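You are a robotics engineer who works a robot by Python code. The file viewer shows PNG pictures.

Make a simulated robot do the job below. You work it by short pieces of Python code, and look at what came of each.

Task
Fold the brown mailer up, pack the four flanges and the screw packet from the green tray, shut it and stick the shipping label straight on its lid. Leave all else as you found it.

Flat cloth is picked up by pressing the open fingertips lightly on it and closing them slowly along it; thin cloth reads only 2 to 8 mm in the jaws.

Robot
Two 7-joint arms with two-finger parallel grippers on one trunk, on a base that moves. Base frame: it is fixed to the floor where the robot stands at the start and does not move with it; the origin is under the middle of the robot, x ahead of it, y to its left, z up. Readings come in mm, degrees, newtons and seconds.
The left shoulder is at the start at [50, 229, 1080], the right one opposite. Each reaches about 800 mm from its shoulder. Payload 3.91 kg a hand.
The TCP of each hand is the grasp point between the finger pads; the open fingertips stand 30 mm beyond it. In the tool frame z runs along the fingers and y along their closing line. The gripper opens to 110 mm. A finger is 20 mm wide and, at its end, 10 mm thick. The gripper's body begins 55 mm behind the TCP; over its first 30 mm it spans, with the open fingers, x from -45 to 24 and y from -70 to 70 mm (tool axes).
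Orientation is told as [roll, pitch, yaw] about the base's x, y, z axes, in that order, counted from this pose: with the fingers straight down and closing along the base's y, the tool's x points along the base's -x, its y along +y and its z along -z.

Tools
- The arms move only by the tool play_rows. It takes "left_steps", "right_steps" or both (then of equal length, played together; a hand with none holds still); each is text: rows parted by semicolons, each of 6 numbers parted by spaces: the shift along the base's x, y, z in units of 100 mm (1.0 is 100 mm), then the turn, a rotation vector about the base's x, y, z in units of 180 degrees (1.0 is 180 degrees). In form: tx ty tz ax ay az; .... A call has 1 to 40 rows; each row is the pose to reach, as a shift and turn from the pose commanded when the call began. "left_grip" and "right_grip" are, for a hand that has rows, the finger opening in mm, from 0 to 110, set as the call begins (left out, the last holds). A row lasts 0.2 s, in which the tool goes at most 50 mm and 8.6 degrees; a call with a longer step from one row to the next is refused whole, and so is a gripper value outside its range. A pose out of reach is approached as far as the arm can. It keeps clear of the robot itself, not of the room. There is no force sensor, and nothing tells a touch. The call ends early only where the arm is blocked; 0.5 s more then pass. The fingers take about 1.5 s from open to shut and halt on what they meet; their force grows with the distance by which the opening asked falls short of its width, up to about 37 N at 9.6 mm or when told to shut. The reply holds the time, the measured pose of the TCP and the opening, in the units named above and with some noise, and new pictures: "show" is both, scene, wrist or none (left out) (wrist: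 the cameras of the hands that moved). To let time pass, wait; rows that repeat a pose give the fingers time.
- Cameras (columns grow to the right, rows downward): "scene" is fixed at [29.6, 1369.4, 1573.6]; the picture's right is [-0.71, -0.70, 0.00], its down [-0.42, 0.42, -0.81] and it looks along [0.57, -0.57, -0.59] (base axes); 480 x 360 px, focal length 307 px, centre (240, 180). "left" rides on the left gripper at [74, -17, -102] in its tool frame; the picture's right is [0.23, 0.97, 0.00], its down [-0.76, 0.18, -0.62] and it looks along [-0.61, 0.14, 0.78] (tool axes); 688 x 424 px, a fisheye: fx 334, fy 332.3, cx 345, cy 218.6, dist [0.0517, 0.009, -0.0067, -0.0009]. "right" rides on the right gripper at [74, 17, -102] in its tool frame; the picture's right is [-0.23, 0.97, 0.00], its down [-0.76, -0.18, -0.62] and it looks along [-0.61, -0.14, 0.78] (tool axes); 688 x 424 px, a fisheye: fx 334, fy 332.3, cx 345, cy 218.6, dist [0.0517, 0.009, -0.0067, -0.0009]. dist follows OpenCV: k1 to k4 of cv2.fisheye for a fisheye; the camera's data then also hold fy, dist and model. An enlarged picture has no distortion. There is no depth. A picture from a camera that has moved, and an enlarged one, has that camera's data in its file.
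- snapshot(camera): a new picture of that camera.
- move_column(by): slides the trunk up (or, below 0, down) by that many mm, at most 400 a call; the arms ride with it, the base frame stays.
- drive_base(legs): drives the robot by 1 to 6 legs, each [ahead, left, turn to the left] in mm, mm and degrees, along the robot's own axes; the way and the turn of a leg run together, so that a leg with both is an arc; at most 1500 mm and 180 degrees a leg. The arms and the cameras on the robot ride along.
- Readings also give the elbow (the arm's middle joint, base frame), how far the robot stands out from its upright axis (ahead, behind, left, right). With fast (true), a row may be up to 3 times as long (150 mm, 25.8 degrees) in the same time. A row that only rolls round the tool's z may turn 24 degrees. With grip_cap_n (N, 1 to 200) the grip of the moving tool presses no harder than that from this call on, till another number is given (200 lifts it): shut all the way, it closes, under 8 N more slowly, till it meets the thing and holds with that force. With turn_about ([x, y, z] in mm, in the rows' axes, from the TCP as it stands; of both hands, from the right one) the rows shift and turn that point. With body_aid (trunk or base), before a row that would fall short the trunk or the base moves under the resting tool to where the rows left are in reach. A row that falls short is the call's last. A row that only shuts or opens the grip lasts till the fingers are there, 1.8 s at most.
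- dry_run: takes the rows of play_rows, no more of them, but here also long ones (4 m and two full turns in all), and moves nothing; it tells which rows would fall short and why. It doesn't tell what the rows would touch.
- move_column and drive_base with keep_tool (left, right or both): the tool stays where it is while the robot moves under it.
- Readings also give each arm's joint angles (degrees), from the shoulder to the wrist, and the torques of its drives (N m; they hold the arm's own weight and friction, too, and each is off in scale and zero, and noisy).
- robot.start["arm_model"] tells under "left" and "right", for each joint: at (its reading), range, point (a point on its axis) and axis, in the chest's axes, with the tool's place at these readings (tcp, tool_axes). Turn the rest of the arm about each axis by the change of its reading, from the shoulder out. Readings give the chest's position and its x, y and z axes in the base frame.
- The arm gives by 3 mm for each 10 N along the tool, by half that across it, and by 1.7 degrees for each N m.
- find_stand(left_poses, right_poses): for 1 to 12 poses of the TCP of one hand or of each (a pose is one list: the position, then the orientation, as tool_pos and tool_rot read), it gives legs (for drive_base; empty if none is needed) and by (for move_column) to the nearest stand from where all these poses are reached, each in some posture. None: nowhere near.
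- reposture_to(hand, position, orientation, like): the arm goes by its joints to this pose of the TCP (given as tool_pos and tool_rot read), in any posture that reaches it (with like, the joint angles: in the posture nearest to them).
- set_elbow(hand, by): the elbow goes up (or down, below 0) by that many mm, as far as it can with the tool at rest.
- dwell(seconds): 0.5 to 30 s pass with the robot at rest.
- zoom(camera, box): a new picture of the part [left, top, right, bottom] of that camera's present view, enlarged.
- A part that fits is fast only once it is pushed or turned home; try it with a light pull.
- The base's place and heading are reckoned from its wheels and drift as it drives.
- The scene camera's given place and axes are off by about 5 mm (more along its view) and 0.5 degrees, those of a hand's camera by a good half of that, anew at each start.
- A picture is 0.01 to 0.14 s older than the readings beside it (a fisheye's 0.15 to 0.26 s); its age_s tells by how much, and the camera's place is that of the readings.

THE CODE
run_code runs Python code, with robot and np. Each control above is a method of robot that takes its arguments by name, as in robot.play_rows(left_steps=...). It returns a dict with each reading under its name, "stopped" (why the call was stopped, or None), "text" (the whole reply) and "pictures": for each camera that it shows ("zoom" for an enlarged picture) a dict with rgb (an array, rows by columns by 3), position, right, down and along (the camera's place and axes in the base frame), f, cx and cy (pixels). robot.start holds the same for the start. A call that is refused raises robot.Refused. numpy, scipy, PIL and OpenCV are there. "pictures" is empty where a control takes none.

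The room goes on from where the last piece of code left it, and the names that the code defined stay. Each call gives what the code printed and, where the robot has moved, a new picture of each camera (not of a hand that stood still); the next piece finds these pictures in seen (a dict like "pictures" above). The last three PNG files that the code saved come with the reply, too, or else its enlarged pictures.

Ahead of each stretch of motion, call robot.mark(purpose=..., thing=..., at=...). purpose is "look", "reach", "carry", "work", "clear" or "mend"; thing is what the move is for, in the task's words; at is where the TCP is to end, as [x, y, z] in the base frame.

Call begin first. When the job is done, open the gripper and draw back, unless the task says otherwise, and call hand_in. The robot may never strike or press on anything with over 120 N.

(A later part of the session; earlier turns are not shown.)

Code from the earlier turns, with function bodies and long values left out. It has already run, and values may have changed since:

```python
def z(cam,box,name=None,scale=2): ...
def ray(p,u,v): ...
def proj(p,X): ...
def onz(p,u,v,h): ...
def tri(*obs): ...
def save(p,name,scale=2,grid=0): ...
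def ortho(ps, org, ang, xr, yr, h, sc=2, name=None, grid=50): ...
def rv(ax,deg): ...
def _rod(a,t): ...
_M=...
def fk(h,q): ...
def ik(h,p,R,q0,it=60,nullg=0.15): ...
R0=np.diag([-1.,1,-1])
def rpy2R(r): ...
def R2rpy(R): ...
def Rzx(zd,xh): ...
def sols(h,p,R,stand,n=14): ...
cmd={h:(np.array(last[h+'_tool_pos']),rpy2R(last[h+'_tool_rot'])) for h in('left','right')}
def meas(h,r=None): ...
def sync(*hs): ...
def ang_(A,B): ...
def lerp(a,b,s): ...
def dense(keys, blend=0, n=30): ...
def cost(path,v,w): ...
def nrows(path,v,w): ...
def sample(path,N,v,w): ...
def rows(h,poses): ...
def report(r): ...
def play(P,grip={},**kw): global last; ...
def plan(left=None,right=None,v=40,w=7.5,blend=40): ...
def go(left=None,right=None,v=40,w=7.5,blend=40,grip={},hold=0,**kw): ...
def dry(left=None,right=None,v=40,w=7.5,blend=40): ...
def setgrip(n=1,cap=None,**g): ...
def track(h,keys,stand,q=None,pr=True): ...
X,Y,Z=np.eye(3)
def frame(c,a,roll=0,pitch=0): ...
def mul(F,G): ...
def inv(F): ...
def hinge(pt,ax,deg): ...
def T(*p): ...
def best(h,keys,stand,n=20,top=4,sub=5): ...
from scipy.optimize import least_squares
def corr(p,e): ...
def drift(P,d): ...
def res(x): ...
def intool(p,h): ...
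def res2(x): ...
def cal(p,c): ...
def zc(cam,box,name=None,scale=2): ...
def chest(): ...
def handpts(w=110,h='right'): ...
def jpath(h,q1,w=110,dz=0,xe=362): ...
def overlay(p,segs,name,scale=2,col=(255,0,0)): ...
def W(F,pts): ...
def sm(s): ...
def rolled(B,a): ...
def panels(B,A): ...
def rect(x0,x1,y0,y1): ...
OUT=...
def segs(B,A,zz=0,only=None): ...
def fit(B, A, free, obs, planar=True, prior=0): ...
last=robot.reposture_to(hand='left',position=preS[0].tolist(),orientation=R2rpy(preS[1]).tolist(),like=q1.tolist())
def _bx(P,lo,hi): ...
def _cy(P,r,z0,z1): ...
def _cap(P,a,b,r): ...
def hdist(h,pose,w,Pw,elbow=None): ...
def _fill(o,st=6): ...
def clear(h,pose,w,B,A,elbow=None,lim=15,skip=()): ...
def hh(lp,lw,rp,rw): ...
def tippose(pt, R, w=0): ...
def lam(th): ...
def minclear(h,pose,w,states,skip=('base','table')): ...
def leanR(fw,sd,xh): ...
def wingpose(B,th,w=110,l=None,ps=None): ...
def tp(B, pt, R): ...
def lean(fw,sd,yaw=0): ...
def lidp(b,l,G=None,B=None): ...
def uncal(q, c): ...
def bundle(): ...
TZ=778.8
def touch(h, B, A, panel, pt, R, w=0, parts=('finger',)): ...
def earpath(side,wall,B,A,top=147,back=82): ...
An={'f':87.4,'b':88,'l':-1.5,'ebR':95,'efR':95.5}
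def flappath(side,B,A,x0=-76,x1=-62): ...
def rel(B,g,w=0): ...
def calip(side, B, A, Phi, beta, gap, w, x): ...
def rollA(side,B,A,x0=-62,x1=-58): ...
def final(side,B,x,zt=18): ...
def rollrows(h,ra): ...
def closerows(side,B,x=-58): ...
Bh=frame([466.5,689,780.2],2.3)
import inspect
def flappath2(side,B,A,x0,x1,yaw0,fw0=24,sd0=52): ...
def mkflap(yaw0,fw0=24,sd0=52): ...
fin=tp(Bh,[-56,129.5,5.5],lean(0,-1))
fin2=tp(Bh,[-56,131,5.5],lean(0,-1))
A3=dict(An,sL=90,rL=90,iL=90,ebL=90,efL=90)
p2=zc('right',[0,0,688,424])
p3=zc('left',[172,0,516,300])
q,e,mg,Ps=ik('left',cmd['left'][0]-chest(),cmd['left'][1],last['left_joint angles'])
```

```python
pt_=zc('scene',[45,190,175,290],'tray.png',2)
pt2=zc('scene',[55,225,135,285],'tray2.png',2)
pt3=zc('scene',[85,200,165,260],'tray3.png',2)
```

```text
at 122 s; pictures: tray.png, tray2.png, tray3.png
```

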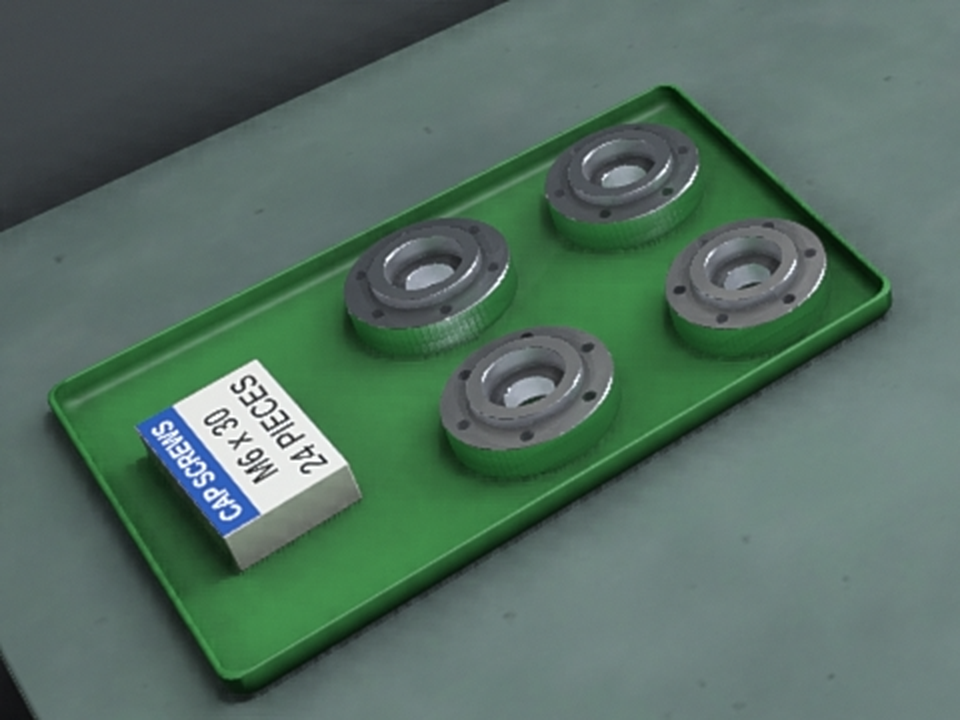

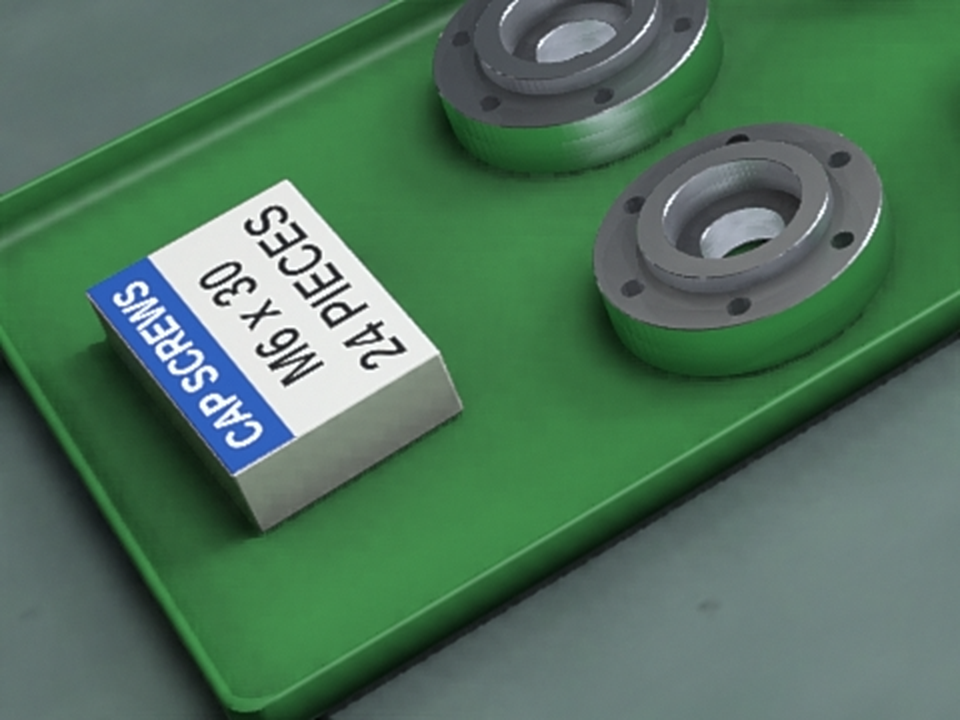

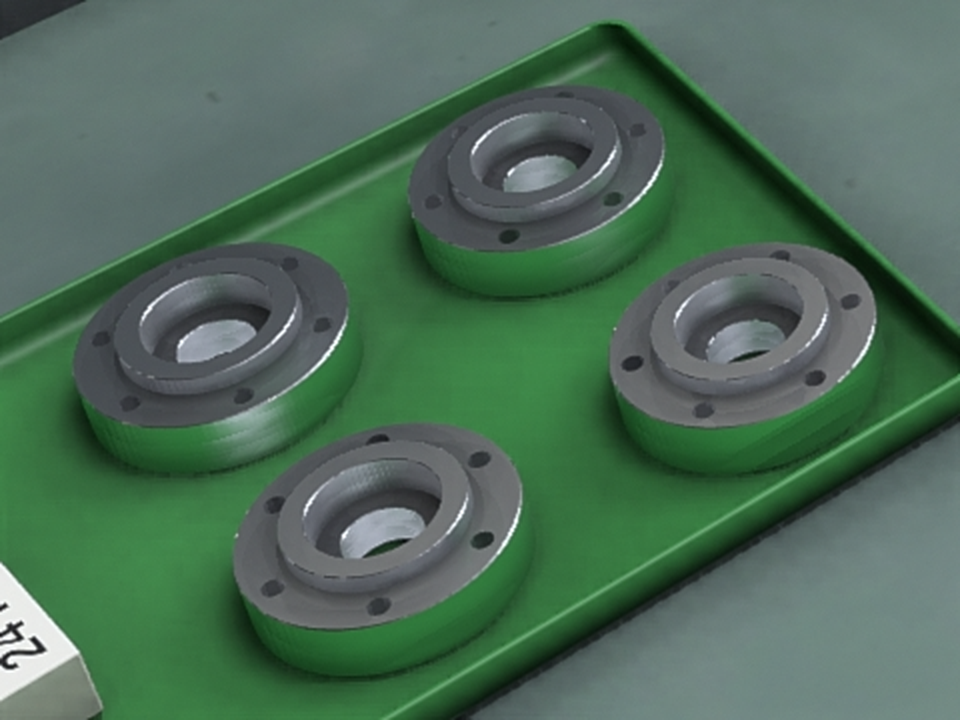

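```python
ZF=TZ+2.5
def circfit(p,sc,pts,zz):
    P=np.array([onz(p,u/sc,v/sc,zz)[:2] for u,v in pts])
    s=least_squares(lambda x:np.linalg.norm(P-x[:2],axis=1)-x[2],np.r_[P.mean(0),30]);return s.x.round(1),np.abs(s.fun).max().round(1)
top={'FL':[(233,565),(523,500),(415,423),(340,631),(260,610),(470,585),(300,465),(495,450)],
     'BL':[(73,378),(349,310),(250,242),(170,430),(100,415),(300,385),(140,285)],
     'BR':[(408,200),(665,145),(570,85),(495,252),(435,238),(620,212),(470,115)],
     'FR':[(609,362),(877,312),(780,243),(710,430),(640,412),(825,393),(670,275)]}
for h in(18,20,22,24):
    print(h,{k:circfit(pt3,2,v,ZF+h) for k,v in top.items()})
print('bottom',circfit(pt3,2,[(252,612),(290,660),(355,678),(430,663),(490,622),(525,575),(537,535)],ZF))
print('bottom',circfit(pt3,2,[(92,425),(125,462),(185,475),(260,460),(320,422),(355,375)],ZF))
for h in(24,26,28,30):print('hub',h,circfit(pt3,2,[(277,535),(469,492),(398,440),(345,578),(295,567),(430,550),(325,465)],ZF+h),circfit(pt3,2,[(302,525),(441,495),(388,459),(355,557),(415,537),(335,477)],ZF+h))
for h in(22,25,28,31):
    print(h,[onz(pt2,u/2,v/2,ZF+h)[:2].round(1) for u,v in[(86,294),(288,180),(441,352),(233,476)]])
print([onz(pt2,u/2,v/2,ZF)[:2].round(1) for u,v in[(463,408),(263,533)]])
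print('tray',[onz(pt_,u/2,v/2,TZ+14)[:2].round() for u,v in[(45,395),(668,82),(895,290),(232,690)]])
```

```text
18 {'FL': (array([ 809.3, 1169.4,   37.6]), np.float64(1.0)), 'BL': (array([ 911.8, 1168.9,   37.7]), np.float64(1.8)), 'BR': (array([ 911.5, 1066. ,   37.6]), np.float64(0.9)), 'FR': (array([ 803.5, 1058.9,   37.8]), np.float64(0.7))}
20 {'FL': (array([ 807.3, 1169.9,   37.5]), np.float64(1.0)), 'BL': (array([ 909.5, 1169.4,   37.6]), np.float64(1.8)), 'BR': (array([ 909.2, 1066.8,   37.5]), np.float64(0.9)), 'FR': (array([ 801.5, 1059.7,   37.7]), np.float64(0.6))}
22 {'FL': (array([ 805.3, 1170.4,   37.4]), np.float64(1.0)), 'BL': (array([ 907.2, 1169.9,   37.5]), np.float64(1.8)), 'BR': (array([ 906.9, 1067.6,   37.4]), np.float64(0.9)), 'FR': (array([ 799.5, 1060.5,   37.6]), np.float64(0.6))}
24 {'FL': (array([ 803.2, 1170.9,   37.3]), np.float64(1.0)), 'BL': (array([ 905. , 1170.5,   37.4]), np.float64(1.8)), 'BR': (array([ 904.6, 1068.4,   37.3]), np.float64(0.9)), 'FR': (array([ 797.5, 1061.3,   37.5]), np.float64(0.6))}
bottom (array([ 809. , 1169.4,   37.4]), np.float64(0.8))
bottom (array([ 911.7, 1170. ,   37. ]), np.float64(0.4))
hub 24 (array([ 810.2, 1169.1,   25.1]), np.float64(0.5)) (array([ 810.7, 1169.2,   18.1]), np.float64(0.4))
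hub 26 (array([ 808.1, 1169.6,   25. ]), np.float64(0.5)) (array([ 808.6, 1169.8,   18. ]), np.float64(0.4))
hub 28 (array([ 806.1, 1170.2,   25. ]), np.float64(0.5)) (array([ 806.6, 1170.3,   18. ]), np.float64(0.3))
hub 30 (array([ 804.1, 1170.7,   24.9]), np.float64(0.5)) (array([ 804.6, 1170.8,   17.9]), np.float64(0.3))
22 [array([ 906. , 1306.7]), array([ 909.1, 1251.6]), array([ 819.5, 1247.4]), array([ 817.2, 1302.5])]
25 [array([ 902.6, 1307. ]), array([ 905.7, 1252. ]), array([ 816.4, 1247.9]), array([ 814.1, 1302.7])]
28 [array([ 899.2, 1307.2]), array([ 902.2, 1252.5]), array([ 813.3, 1248.4]), array([ 811., 1303.])]
31 [array([ 895.8, 1307.5]), array([ 898.8, 1253. ]), array([ 810.2, 1248.9]), array([ 808. , 1303.3])]
[array([ 819.2, 1247.9]), array([ 815.9, 1302.2])]
tray [array([ 968., 1328.]), array([ 967., 1010.]), array([ 749., 1011.]), array([ 749., 1329.])]
at 122 s; pictures: none, as the robot has not moved
```

```python
An=dict(An,sL=90,rL=90,iL=90,ebL=90,efL=90)
pa=zc('right',[370,20,560,210],'a.png',1)
p2=zc('right',[0,0,688,424],'b.png',1)
print(last['text'][-900:])
```

```text
t: 122.2
left_tool_pos: [405.3, 823.0, 819.5]
left_tool_rot: [-0.7, -0.4, 2.1]
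left_width: 9.6
left_joint angles: [48.7, 37.5, -70.2, 119.0, -121.7, 97.7, -104.5]
left_joint torques: [7.79, -2.2, 3.39, -0.23, 0.39, -1.5, 0.39]
left_elbow: [306.1, 1107.5, 975.5]
right_tool_pos: [480.3, 663.1, 813.6]
right_tool_rot: [0.0, -0.2, 2.2]
right_width: 59.6
right_joint angles: [85.6, 18.6, -109.8, 94.8, 83.5, -69.3, 75.8]
right_joint torques: [6.98, 0.68, 1.89, 0.05, 0.16, 0.44, 0.01]
right_elbow: [402.6, 394.3, 1110.1]
left joints allow a turn about the tool's z of: [70.0, -290.0]
trunk travel left (down, up): [-360.0, 143.0]
robot x, y, heading: [57.2, 703.7, -0.3]
stands out: [470.0, 295.0, 470.0, 374.0]
chest position: [53.0, 703.3, 1140.6]
chest axes: [[1.0, -0.0018, 0.0021], [0.0018, 1.0, -0.0005], [-0.0021, 0.0006, 1.0]]
at 122 s; pictures: a.png, b.png
```

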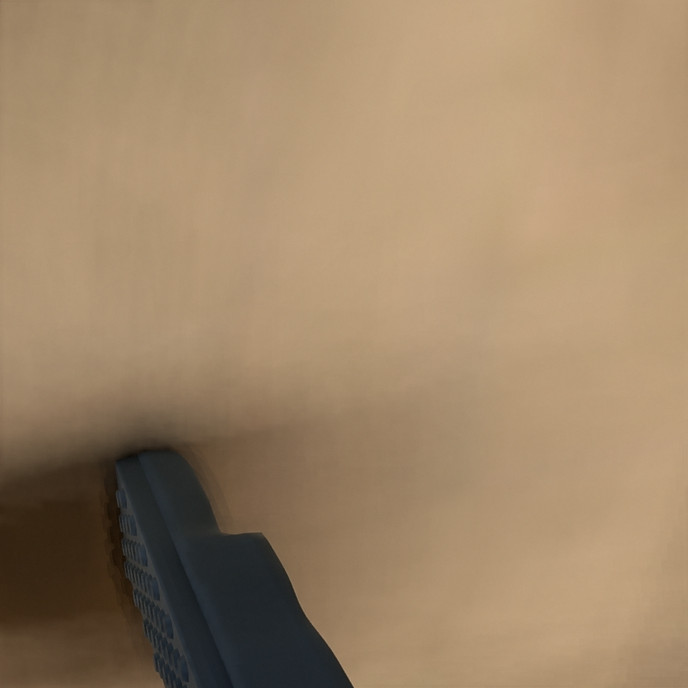

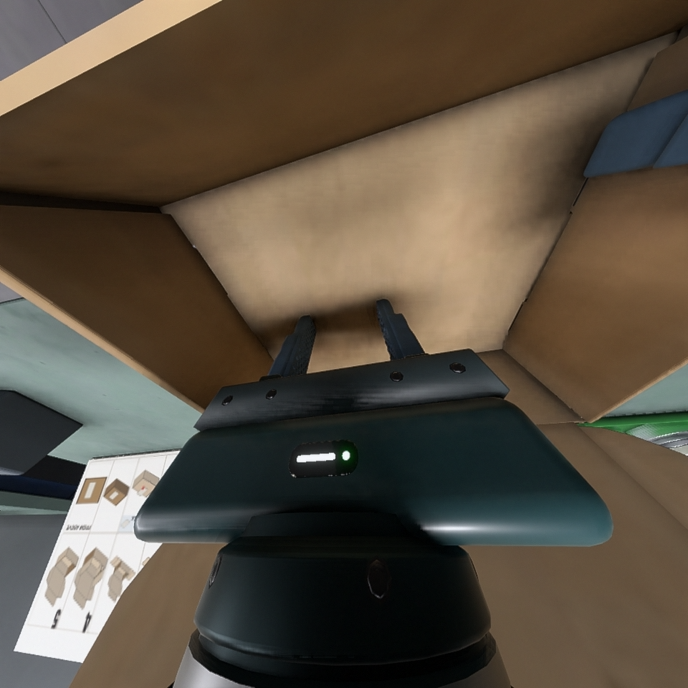

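```python
def wingpose(side,B,A,ga=40,uv=(118,43),flip=False):
    s=1 if side=='L' else -1;F=panels(B,A)['w'+side];g=np.radians(ga)
    zt=F[1]@[-np.cos(g),-s*np.sin(g),0];xt=F[1]@[-np.sin(g),s*np.cos(g),0]*(-1 if flip else 1)
    R=np.c_[xt,np.cross(zt,xt),zt];return (W(F,[168+uv[0],s*(122+uv[1]),0])-30*zt,R)
Bt=frame([565,745,780.2],0)
An=dict(An,f=89,b=89)
for st in([20,745,1140],[60,745,1140],[-30,745,1080]):
  for side,h in(('L','left'),('R','right')):
    K=[wingpose(side,Bt,dict(An,**{'w'+side:w,'l':l})) for w,l in((0,0),(30,0),(60,0),(95,0),(95,25),(92,50))]
    print(st,h,[k[0].round().tolist() for k in K[::2]+K[-1:]]);best(h,K,np.array(st,float),n=14,top=3,sub=3)
```

```text
[20, 745, 1140] left [[658.0, 929.0, 1000.0], [604.0, 898.0, 1001.0], [542.0, 862.0, 962.0], [509.0, 865.0, 904.0]]
  margin 20 err 0 [80, 20, -51, 33, 95, -95, -78] [75, 29, -69, 99, 42, -90, 66] [46, 38, -89, 116, -43, -82, 99]
  margin 1 err 0 [75, 3, 18, 33, 25, -111, -88] [45, 1, -24, 99, 1, -106, 28] [4, 19, -39, 116, -56, -48, 69]
  margin 0 err 342 [91, 24, -92, 33, -48, 85, 98] [41, -2, -20, 103, -164, 105, 172] [-14, -23, -2, 116, -164, 14, 137]
[20, 745, 1140] right [[658.0, 561.0, 1000.0], [604.0, 592.0, 1001.0], [542.0, 628.0, 962.0], [509.0, 625.0, 904.0]]
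  margin 23 err 0 [83, 22, -61, 33, 104, -92, -78] [80, 31, -76, 99, 46, -87, 70] [50, 38, -94, 116, -41, -84, 102]
  margin 0 err 342 [85, 23, -72, 33, -66, 89, 101] [39, -7, -16, 107, -164, 104, 172] [-14, -23, -2, 116, -164, 14, 137]
  margin 0 err 522 [97, -7, 115, 33, 103, 100, 69] [144, -23, 147, 116, 112, 20, 112] [115, -23, 147, 135, 164, 90, 20]
[60, 745, 1140] left [[658.0, 929.0, 1000.0], [604.0, 898.0, 1001.0], [542.0, 862.0, 962.0], [509.0, 865.0, 904.0]]
  margin 16 err 0 [75, 31, -54, 56, 101, -91, -67] [76, 33, -72, 109, 44, -93, 73] [47, 39, -95, 122, -45, -89, 100]
  margin 0 err 363 [93, 36, -96, 57, -47, 76, 105] [34, -6, -18, 117, -164, 109, 172] [-23, -23, -7, 122, -163, 12, 135]
  margin 0 err 363 [76, 32, -57, 57, -76, 90, 113] [34, -6, -18, 117, -164, 109, 172] [-23, -23, -7, 122, -163, 12, 135]
[60, 745, 1140] right [[658.0, 561.0, 1000.0], [604.0, 592.0, 1001.0], [542.0, 628.0, 962.0], [509.0, 625.0, 904.0]]
  margin 16 err 0 [76, 32, -58, 57, 104, -89, -67] [79, 33, -75, 109, 46, -92, 74] [48, 39, -97, 122, -45, -90, 101]
  margin 0 err 363 [95, 35, -100, 57, -43, 75, 104] [34, -6, -18, 117, -164, 109, 172] [-23, -23, -7, 122, -163, 12, 135]
  margin 0 err 363 [81, 34, -70, 57, -67, 85, 111] [34, -6, -18, 117, -164, 109, 172] [-23, -23, -7, 122, -163, 12, 135]
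[-30, 745, 1080] left [[658.0, 929.0, 1000.0], [604.0, 898.0, 1001.0], [542.0, 862.0, 962.0], [509.0, 865.0, 904.0]]
[-30, 745, 1080] right [[658.0, 561.0, 1000.0], [604.0, 592.0, 1001.0], [542.0, 628.0, 962.0], [509.0, 625.0, 904.0]]
at 122 s; pictures: none, as the robot has not moved
```

```python
Bt=frame([565,745,780.2],0)
Lm=meas('left');Lrel=(Lm[0]+[0,0,.3],cmd['left'][1])
Lend=(np.array([565-56,745+130.25,Lm[0][2]+1.0]),rv(Z,-2.3)@cmd['left'][1])
Rup=(cmd['right'][0]+[0,0,112],cmd['right'][1])
Rw=wingpose('R',Bt,dict(An,l=0))[1]
Rpark=(np.array([53+270,703-400,1010.]),Rw)
Rv=(np.array([430,560,960.]),lerp(Rup,Rpark,.3)[1])
PR=plan(None,[Rup,Rv,Rpark],42,7.5,50)['right'];N=len(PR);print(N)
zs=[g[0][2] for g in PR];print(np.round(zs))
n0=3
drag=sample(dense([Lrel,Lend]),min(N-n0,8),22,7)
PL=[lerp(cmd['left'],Lrel,.7),Lrel,Lrel]+drag;PL+=[Lend]*(N-len(PL))
for i in range(0,N):
    Bi=frame([*(PL[i][0][:2]+[56,-130.25]),780.2],0)
    print(i,PR[i][0].round(),PL[i][0].round(),clear('right',PR[i],60,Bi,An,lim=25),hh(PL[i],10,PR[i],60)) if i<8 else 0
r=robot.dry_run(left_steps=rows('left',PL),right_steps=rows('right',PR));print(r['text'][:300])
track('right',[cmd['right'],Rup,Rv,Rpark],chest())
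```

```text
17
[ 822.  856.  895.  925.  938.  949.  958.  965.  971.  976.  982.  987.  992.  998. 1003. 1008. 1010.]
0 [480. 662. 822.] [405. 822. 819.] {'finger-base': 11, 'finger-table': 14} 54
1 [480. 662. 856.] [405. 823. 820.] {} 56
2 [478. 657. 895.] [405. 823. 820.] {} 63
3 [467. 636. 925.] [412. 827. 820.] {} 95
4 [455. 610. 938.] [426. 833. 820.] {} 124
5 [442. 585. 949.] [441. 841. 820.] {} 156
6 [430. 559. 958.] [457. 849. 820.] {} 190
7 [418. 532. 965.] [473. 857. 820.] {} 229
every row is in reach
   right [ 90.  23. -96. 100.  89. -84.  75.] margin 31 err 0.0 elbow [ 397.  374. 1136.] wrist [ 480.  662. 1107.]
   right [ 91.  53. -90. 127.  88. -78.  47.] margin 17 err 0.0 elbow [ 307.  240. 1144.] wrist [ 409.  523. 1145.]
   right [ 83. 108. -82. 113. 133. -88. -85.] margin 10 err 0.0 elbow [  25.  174. 1153.] wrist [ 326.  181. 1156.]
at 122 s; pictures: scene
```

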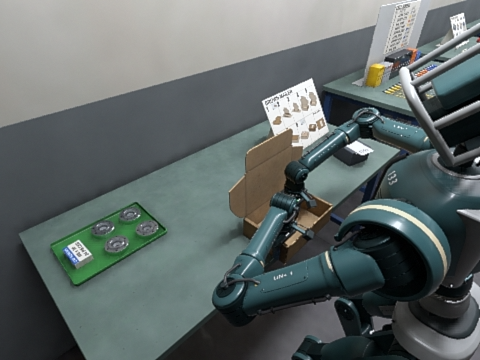

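```python
robot.mark(purpose='carry',thing='folded mailer, fully onto the table',at=[round(float(x)) for x in Lend[0]])
play({'left':PL,'right':PR},{'right':40})
p2=zc('right',[0,0,688,424])
overlay(p2,segs(Bt,An),'b.png',1.3)
p=zc('scene',[150,110,330,245])
overlay(p,segs(Bt,An),'a.png',2)
```

```text
t 126.6 stopped None
  left [511.1 874.7 819.4] err [ 2.1 -0.5 -1.1] 0.4deg w 8.8 q [  56   38  -68   98 -116   92 -126]
  right [ 322.   303.4 1009.6] err [-1.   0.4 -0.4] 0.3deg w 40.2 q [105 109 -98 114 128 -93 -81]
at 127 s; pictures: scene, right, left, b.png, a.png
```

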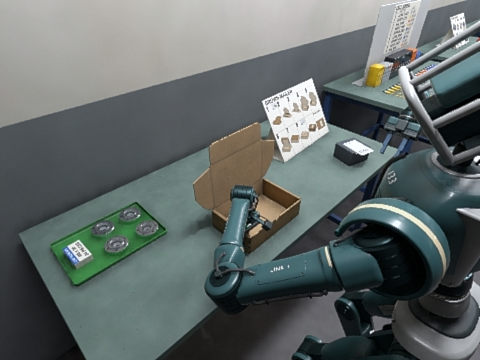

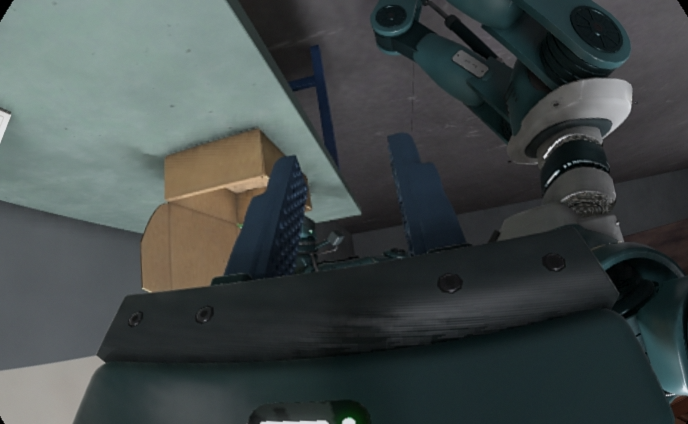

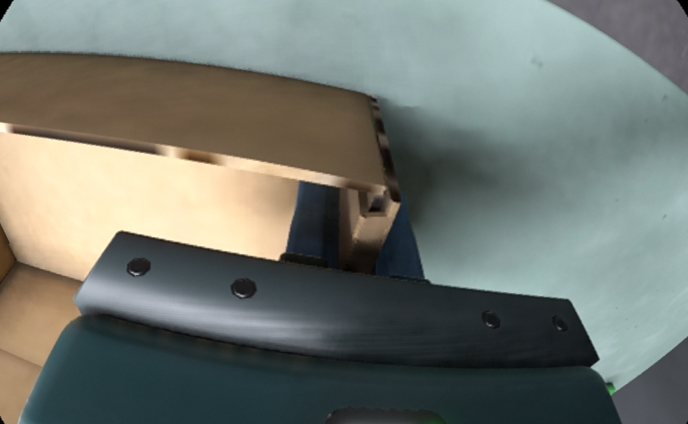

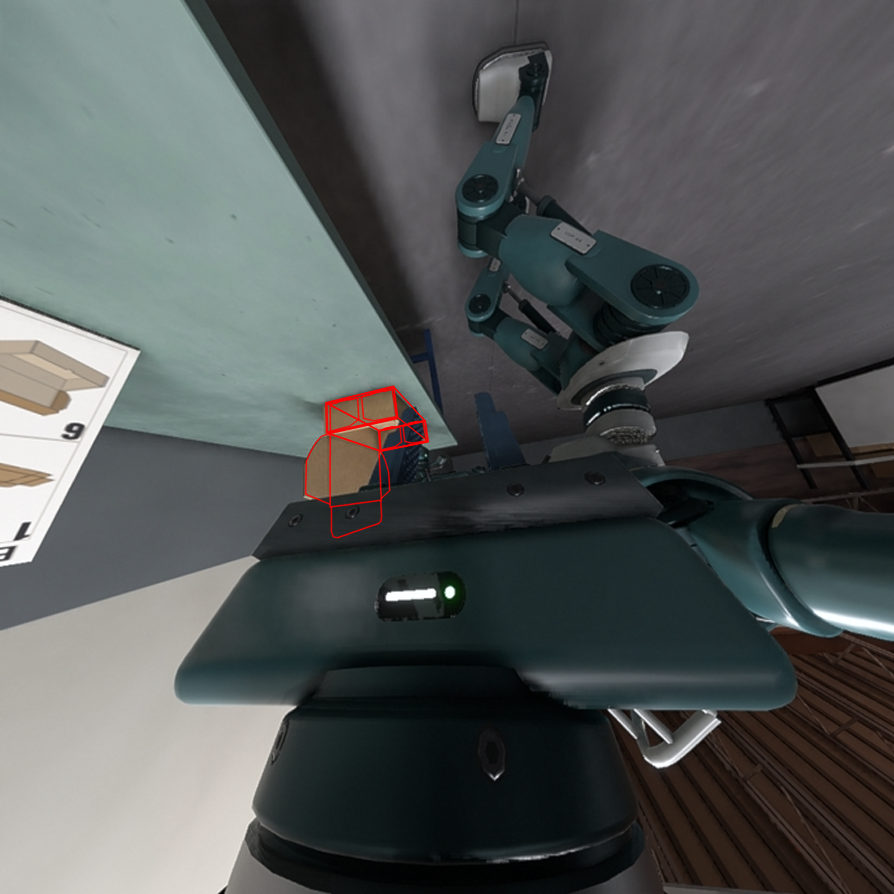

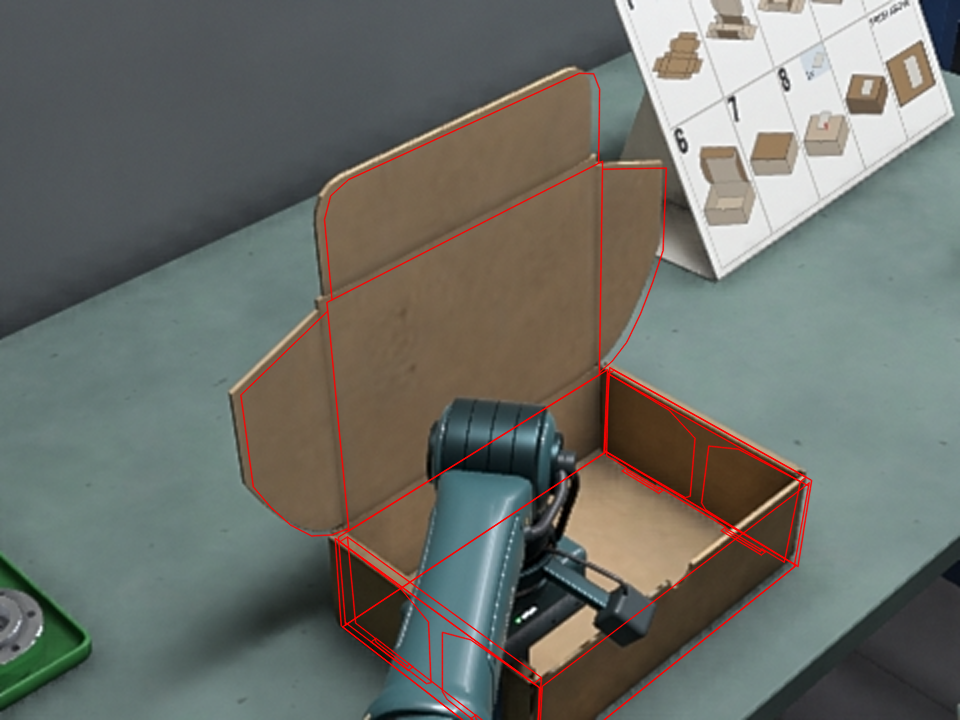

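```python
def ony(p,u,v,y):
    o,d=ray(p,u,v);return o+d*(y-o[1])/d[1]
for nm,(u,v),ys in[('foot',(474,80),(560,600)),('knee',(456,190),(540,580)),('knee top',(458,245),(540,580)),('thigh mid',(510,275),(580,620)),('thigh top',(560,305),(580,620)),('hip',(660,285),(520,560)),('pelvis front',(560,420),(680,703)),('waist',(585,410),(690,703)),('chest front',(545,458),(640,703))]:
    print(nm,[ony(p2,u/1.3,v/1.3,y).round() for y in ys])
pz=zc('right',[330,0,688,300],'a.png',1)
print('edge',onz(p2,300/1.3,190/1.3,TZ),onz(p2,456/1.3,445/1.3,TZ))
```

```text
foot [array([131., 560., -20.]), array([ 113.,  600., -132.])]
knee [array([245., 540., 380.]), array([238., 580., 306.])]
knee top [array([267., 540., 535.]), array([262., 580., 478.])]
thigh mid [array([167., 580., 605.]), array([153., 620., 561.])]
thigh top [array([ 90., 580., 712.]), array([ 68., 620., 678.])]
hip [array([-28., 520., 774.]), array([-67., 560., 742.])]
pelvis front [array([111., 680., 923.]), array([102., 703., 918.])]
waist [array([ 49., 690., 909.]), array([ 42., 703., 906.])]
chest front [array([ 175.,  640., 1007.]), array([ 157.,  703., 1001.])]
edge [411.76 290.25 778.8 ] [ 430.59 1399.35  778.8 ]
at 127 s; pictures: a.png
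```

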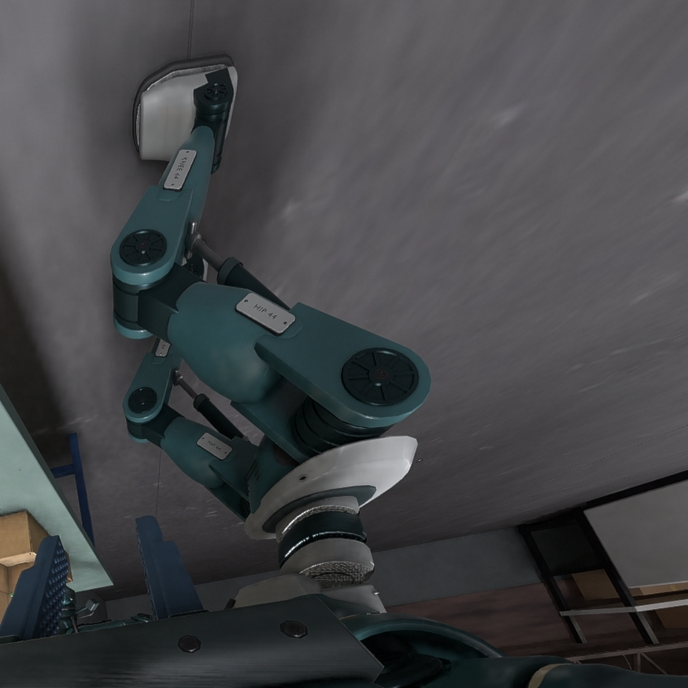

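```python
robot.mark(purpose='clear',thing='folded mailer',at=[500,935,935])
c=cmd['left']
P=plan([(c[0]+[0,0,88],c[1]),(np.array([500,935,935.]),R0)],None,38,7.5,25)['left']
play({'left':[c,c]+P},{'left':86})
p3=zc('left',[0,0,688,424])
overlay(p3,segs(Bt,An),'b.png',1.3)
ps0=zc('scene',[180,110,320,260])
overlay(ps0,segs(Bt,An),'a.png',2)
```

```text
t 129.7 stopped None
  left [498.2 934.1 935.4] err [-1.8 -0.9  0.4] 0.2deg w 85.7 q [  66   50  -62  107 -102  103 -127]
  right [ 322.   303.5 1009.5] err [-1.   0.5 -0.5] 0.3deg w 40.2 q [105 109 -98 114 128 -93 -81]
at 130 s; pictures: scene, left, b.png, a.png
```

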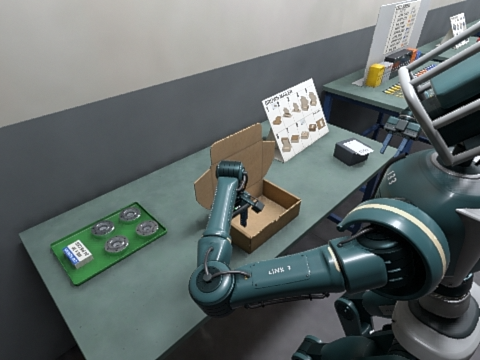

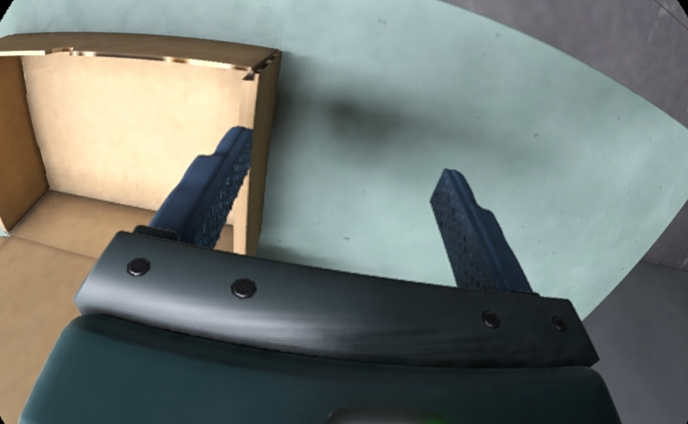

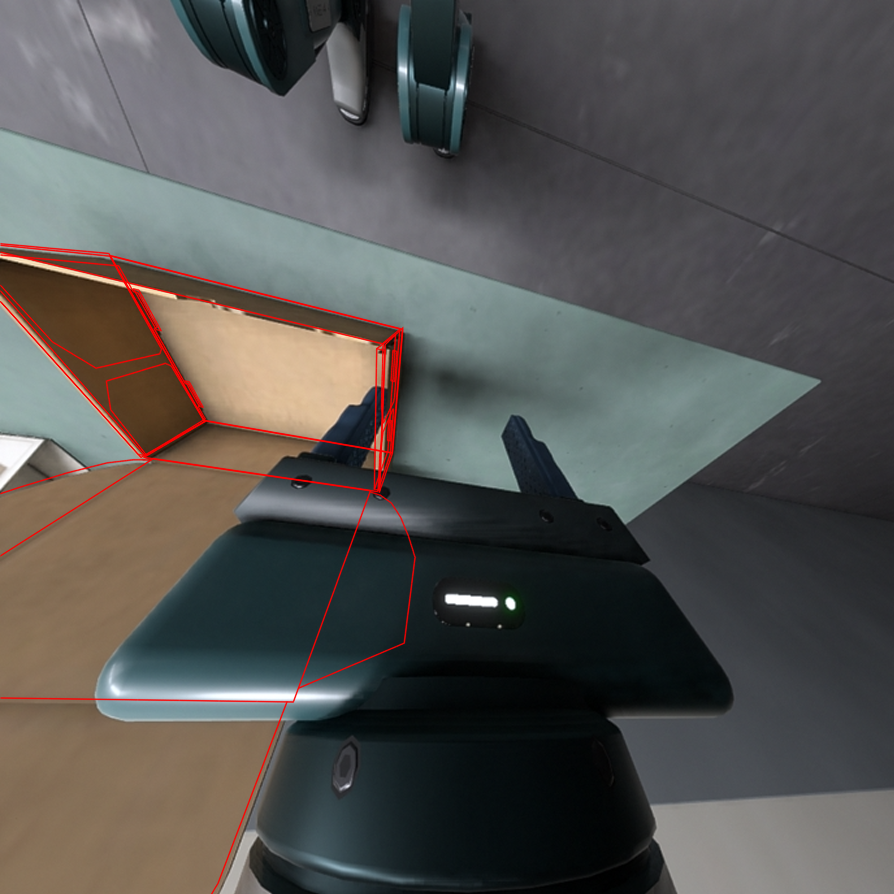

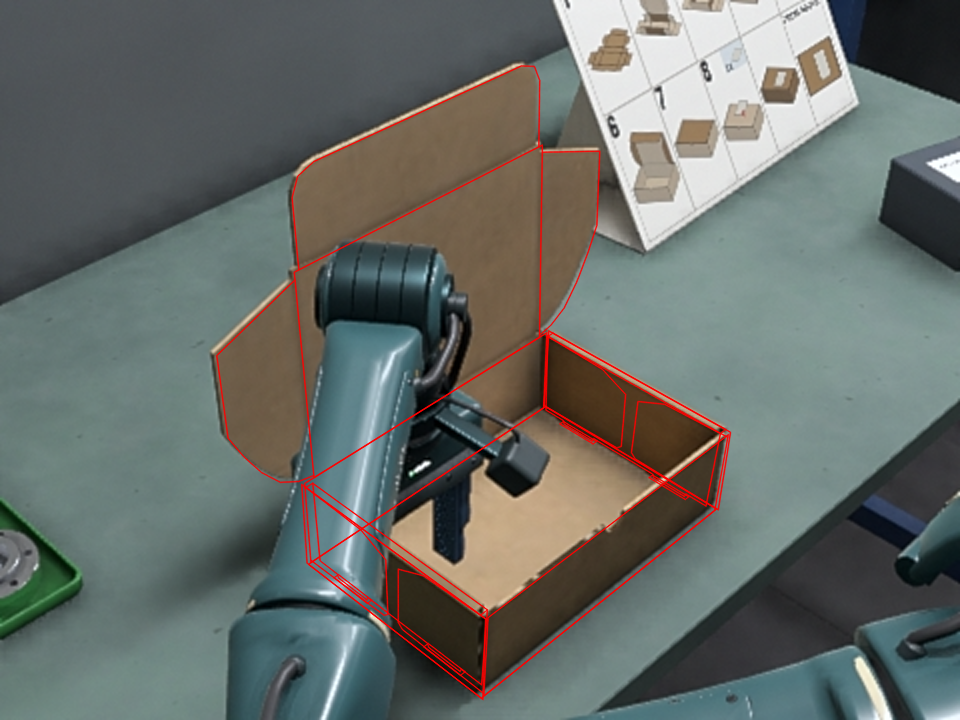

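```python
pb=zc('left',[0,10,320,290])
overlay(pb,segs(Bt,An),'b.png',1.5)
robot.mark(purpose='reach',thing='flanges in the green tray',at=[688,1115,935])
x0,y0,h0=last['robot x, y, heading']
last=robot.drive_base(legs=[[187,181,0]]);sync();print(last['text'][:200],last['robot x, y, heading'],last['stopped'],chest(),cmd['left'][0],cmd['right'][0])
p3=zc('left',[0,0,688,424])
def circ(c,r,zz): return [[c[0]+r*np.cos(t),c[1]+r*np.sin(t),zz] for t in np.linspace(0,2*np.pi,25)]
FL={'FL':np.array([809.3,1169.4]),'BL':np.array([911.8,1169.5]),'BR':np.array([911.5,1066]),'FR':np.array([803.5,1058.9])}
def flsegs(D,z0=ZF):
    S=[]
    for c in D.values(): S+=[circ(c,37.5,z0+18),circ(c,25,z0+25),circ(c,18,z0+25)]
    return S
overlay(p3,segs(Bt,An)+flsegs(FL),'a.png',1.3)
p2=zc('right',[0,0,688,424])
overlay(p2,segs(Bt,An),'c.png',1.3)
```

```text
t: 132.2
left_tool_pos: [687.4, 1115.5, 934.9]
left_tool_rot: [0.1, 0.0, 0.1]
left_width: 85.7
left_joint angles: [66.3, 49.8, -62.7, 107.6, -102.1, 102.7, -127.2]
left_joint torques: [11.15, 1.44, 5. [246.8, 877.8, -0.2] None [ 246.9  881.5 1140.5] [ 687.4 1115.5  934.9] [ 514.7  482.5 1009.7]
at 132 s; pictures: scene, right, left, b.png, a.png, c.png
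```

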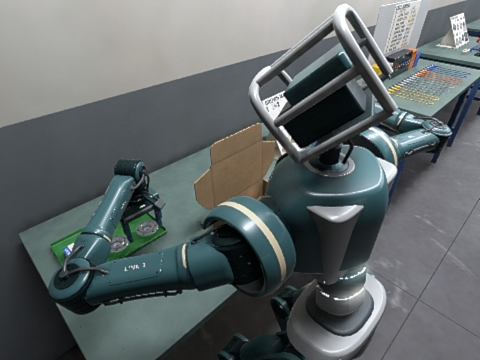

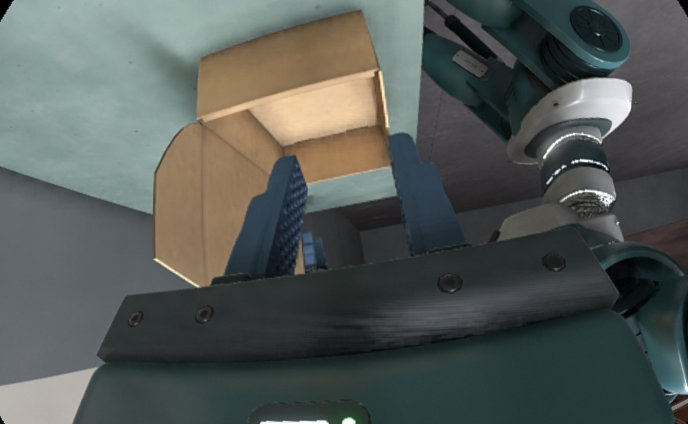

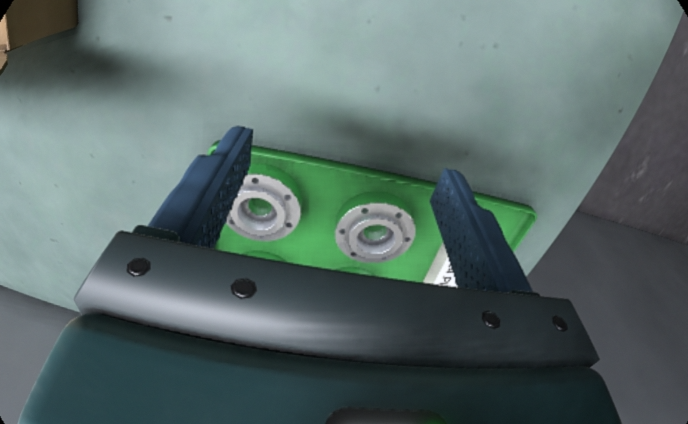

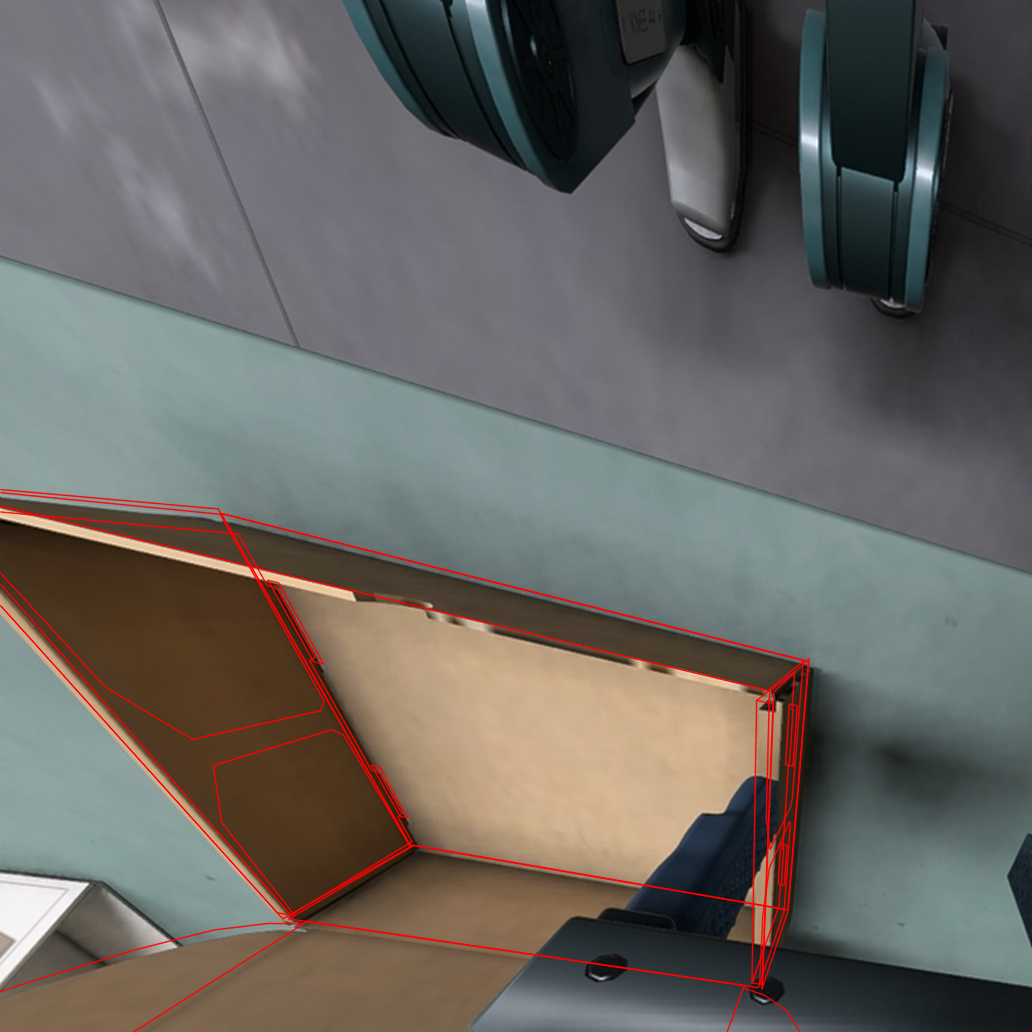

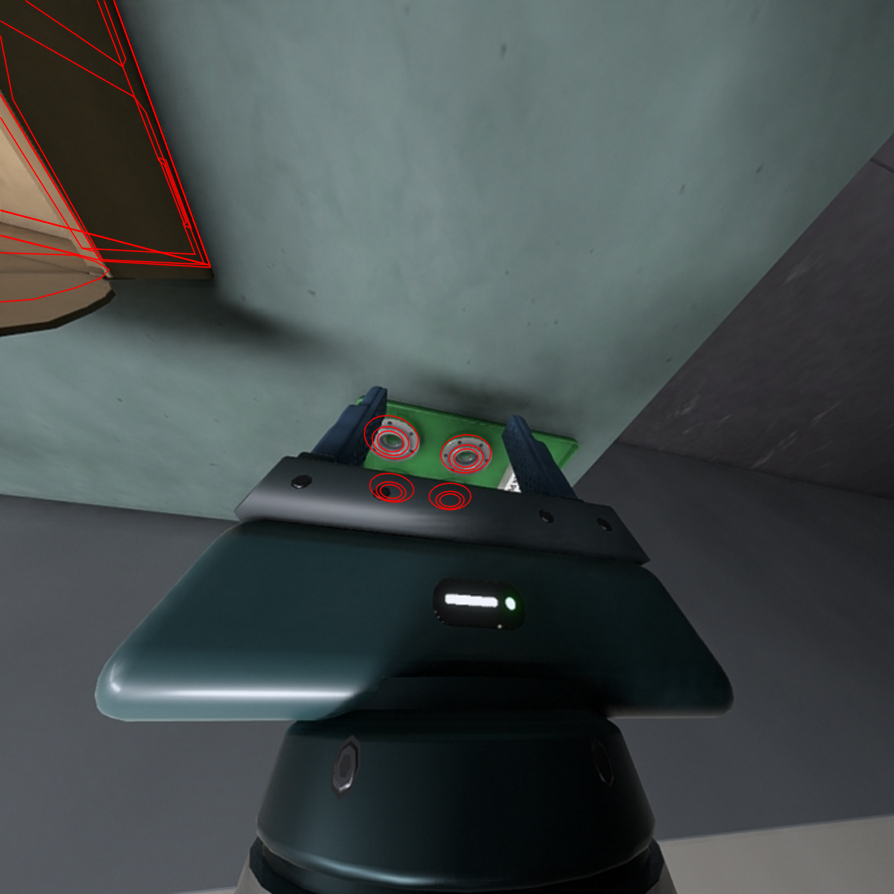

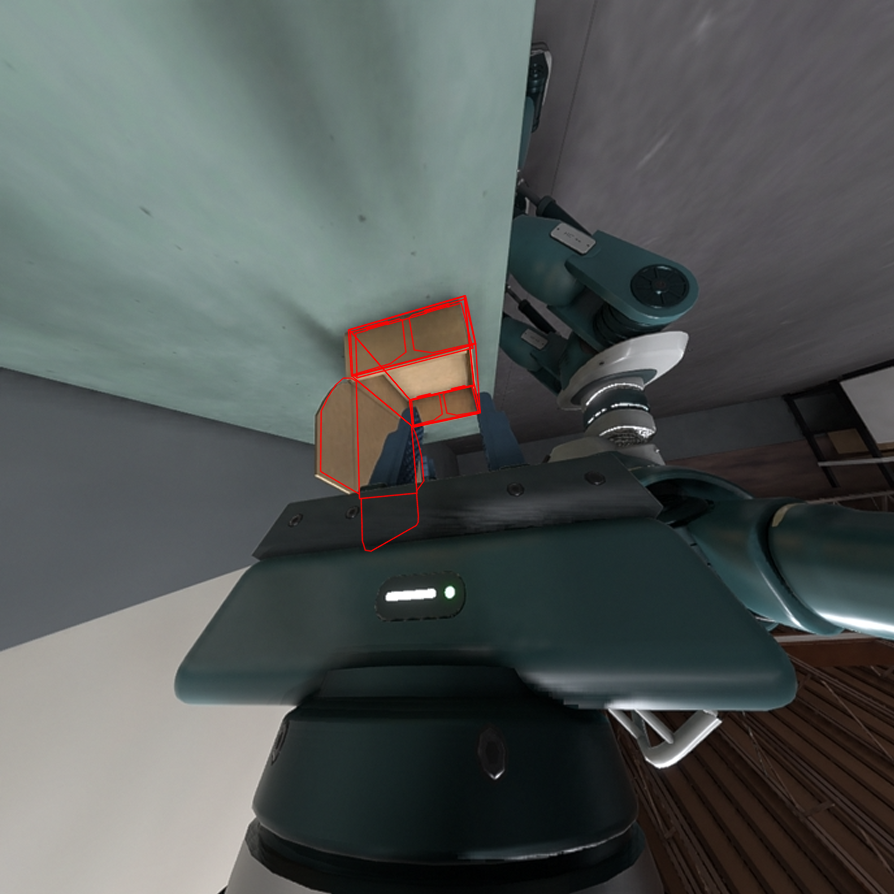

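```python
pf=zc('left',[215,120,445,290])
overlay(pf,flsegs(FL),'a.png',1.5)
pr=zc('right',[145,0,405,290])
overlay(pr,segs(Bt,An),'c.png',1.5)
im=ortho([pf],[0,0],0,(735,880),(995,1235),ZF+18,sc=4,name='b.png',grid=20)
```

```text
at 132 s; pictures: a.png, c.png, b.png
```

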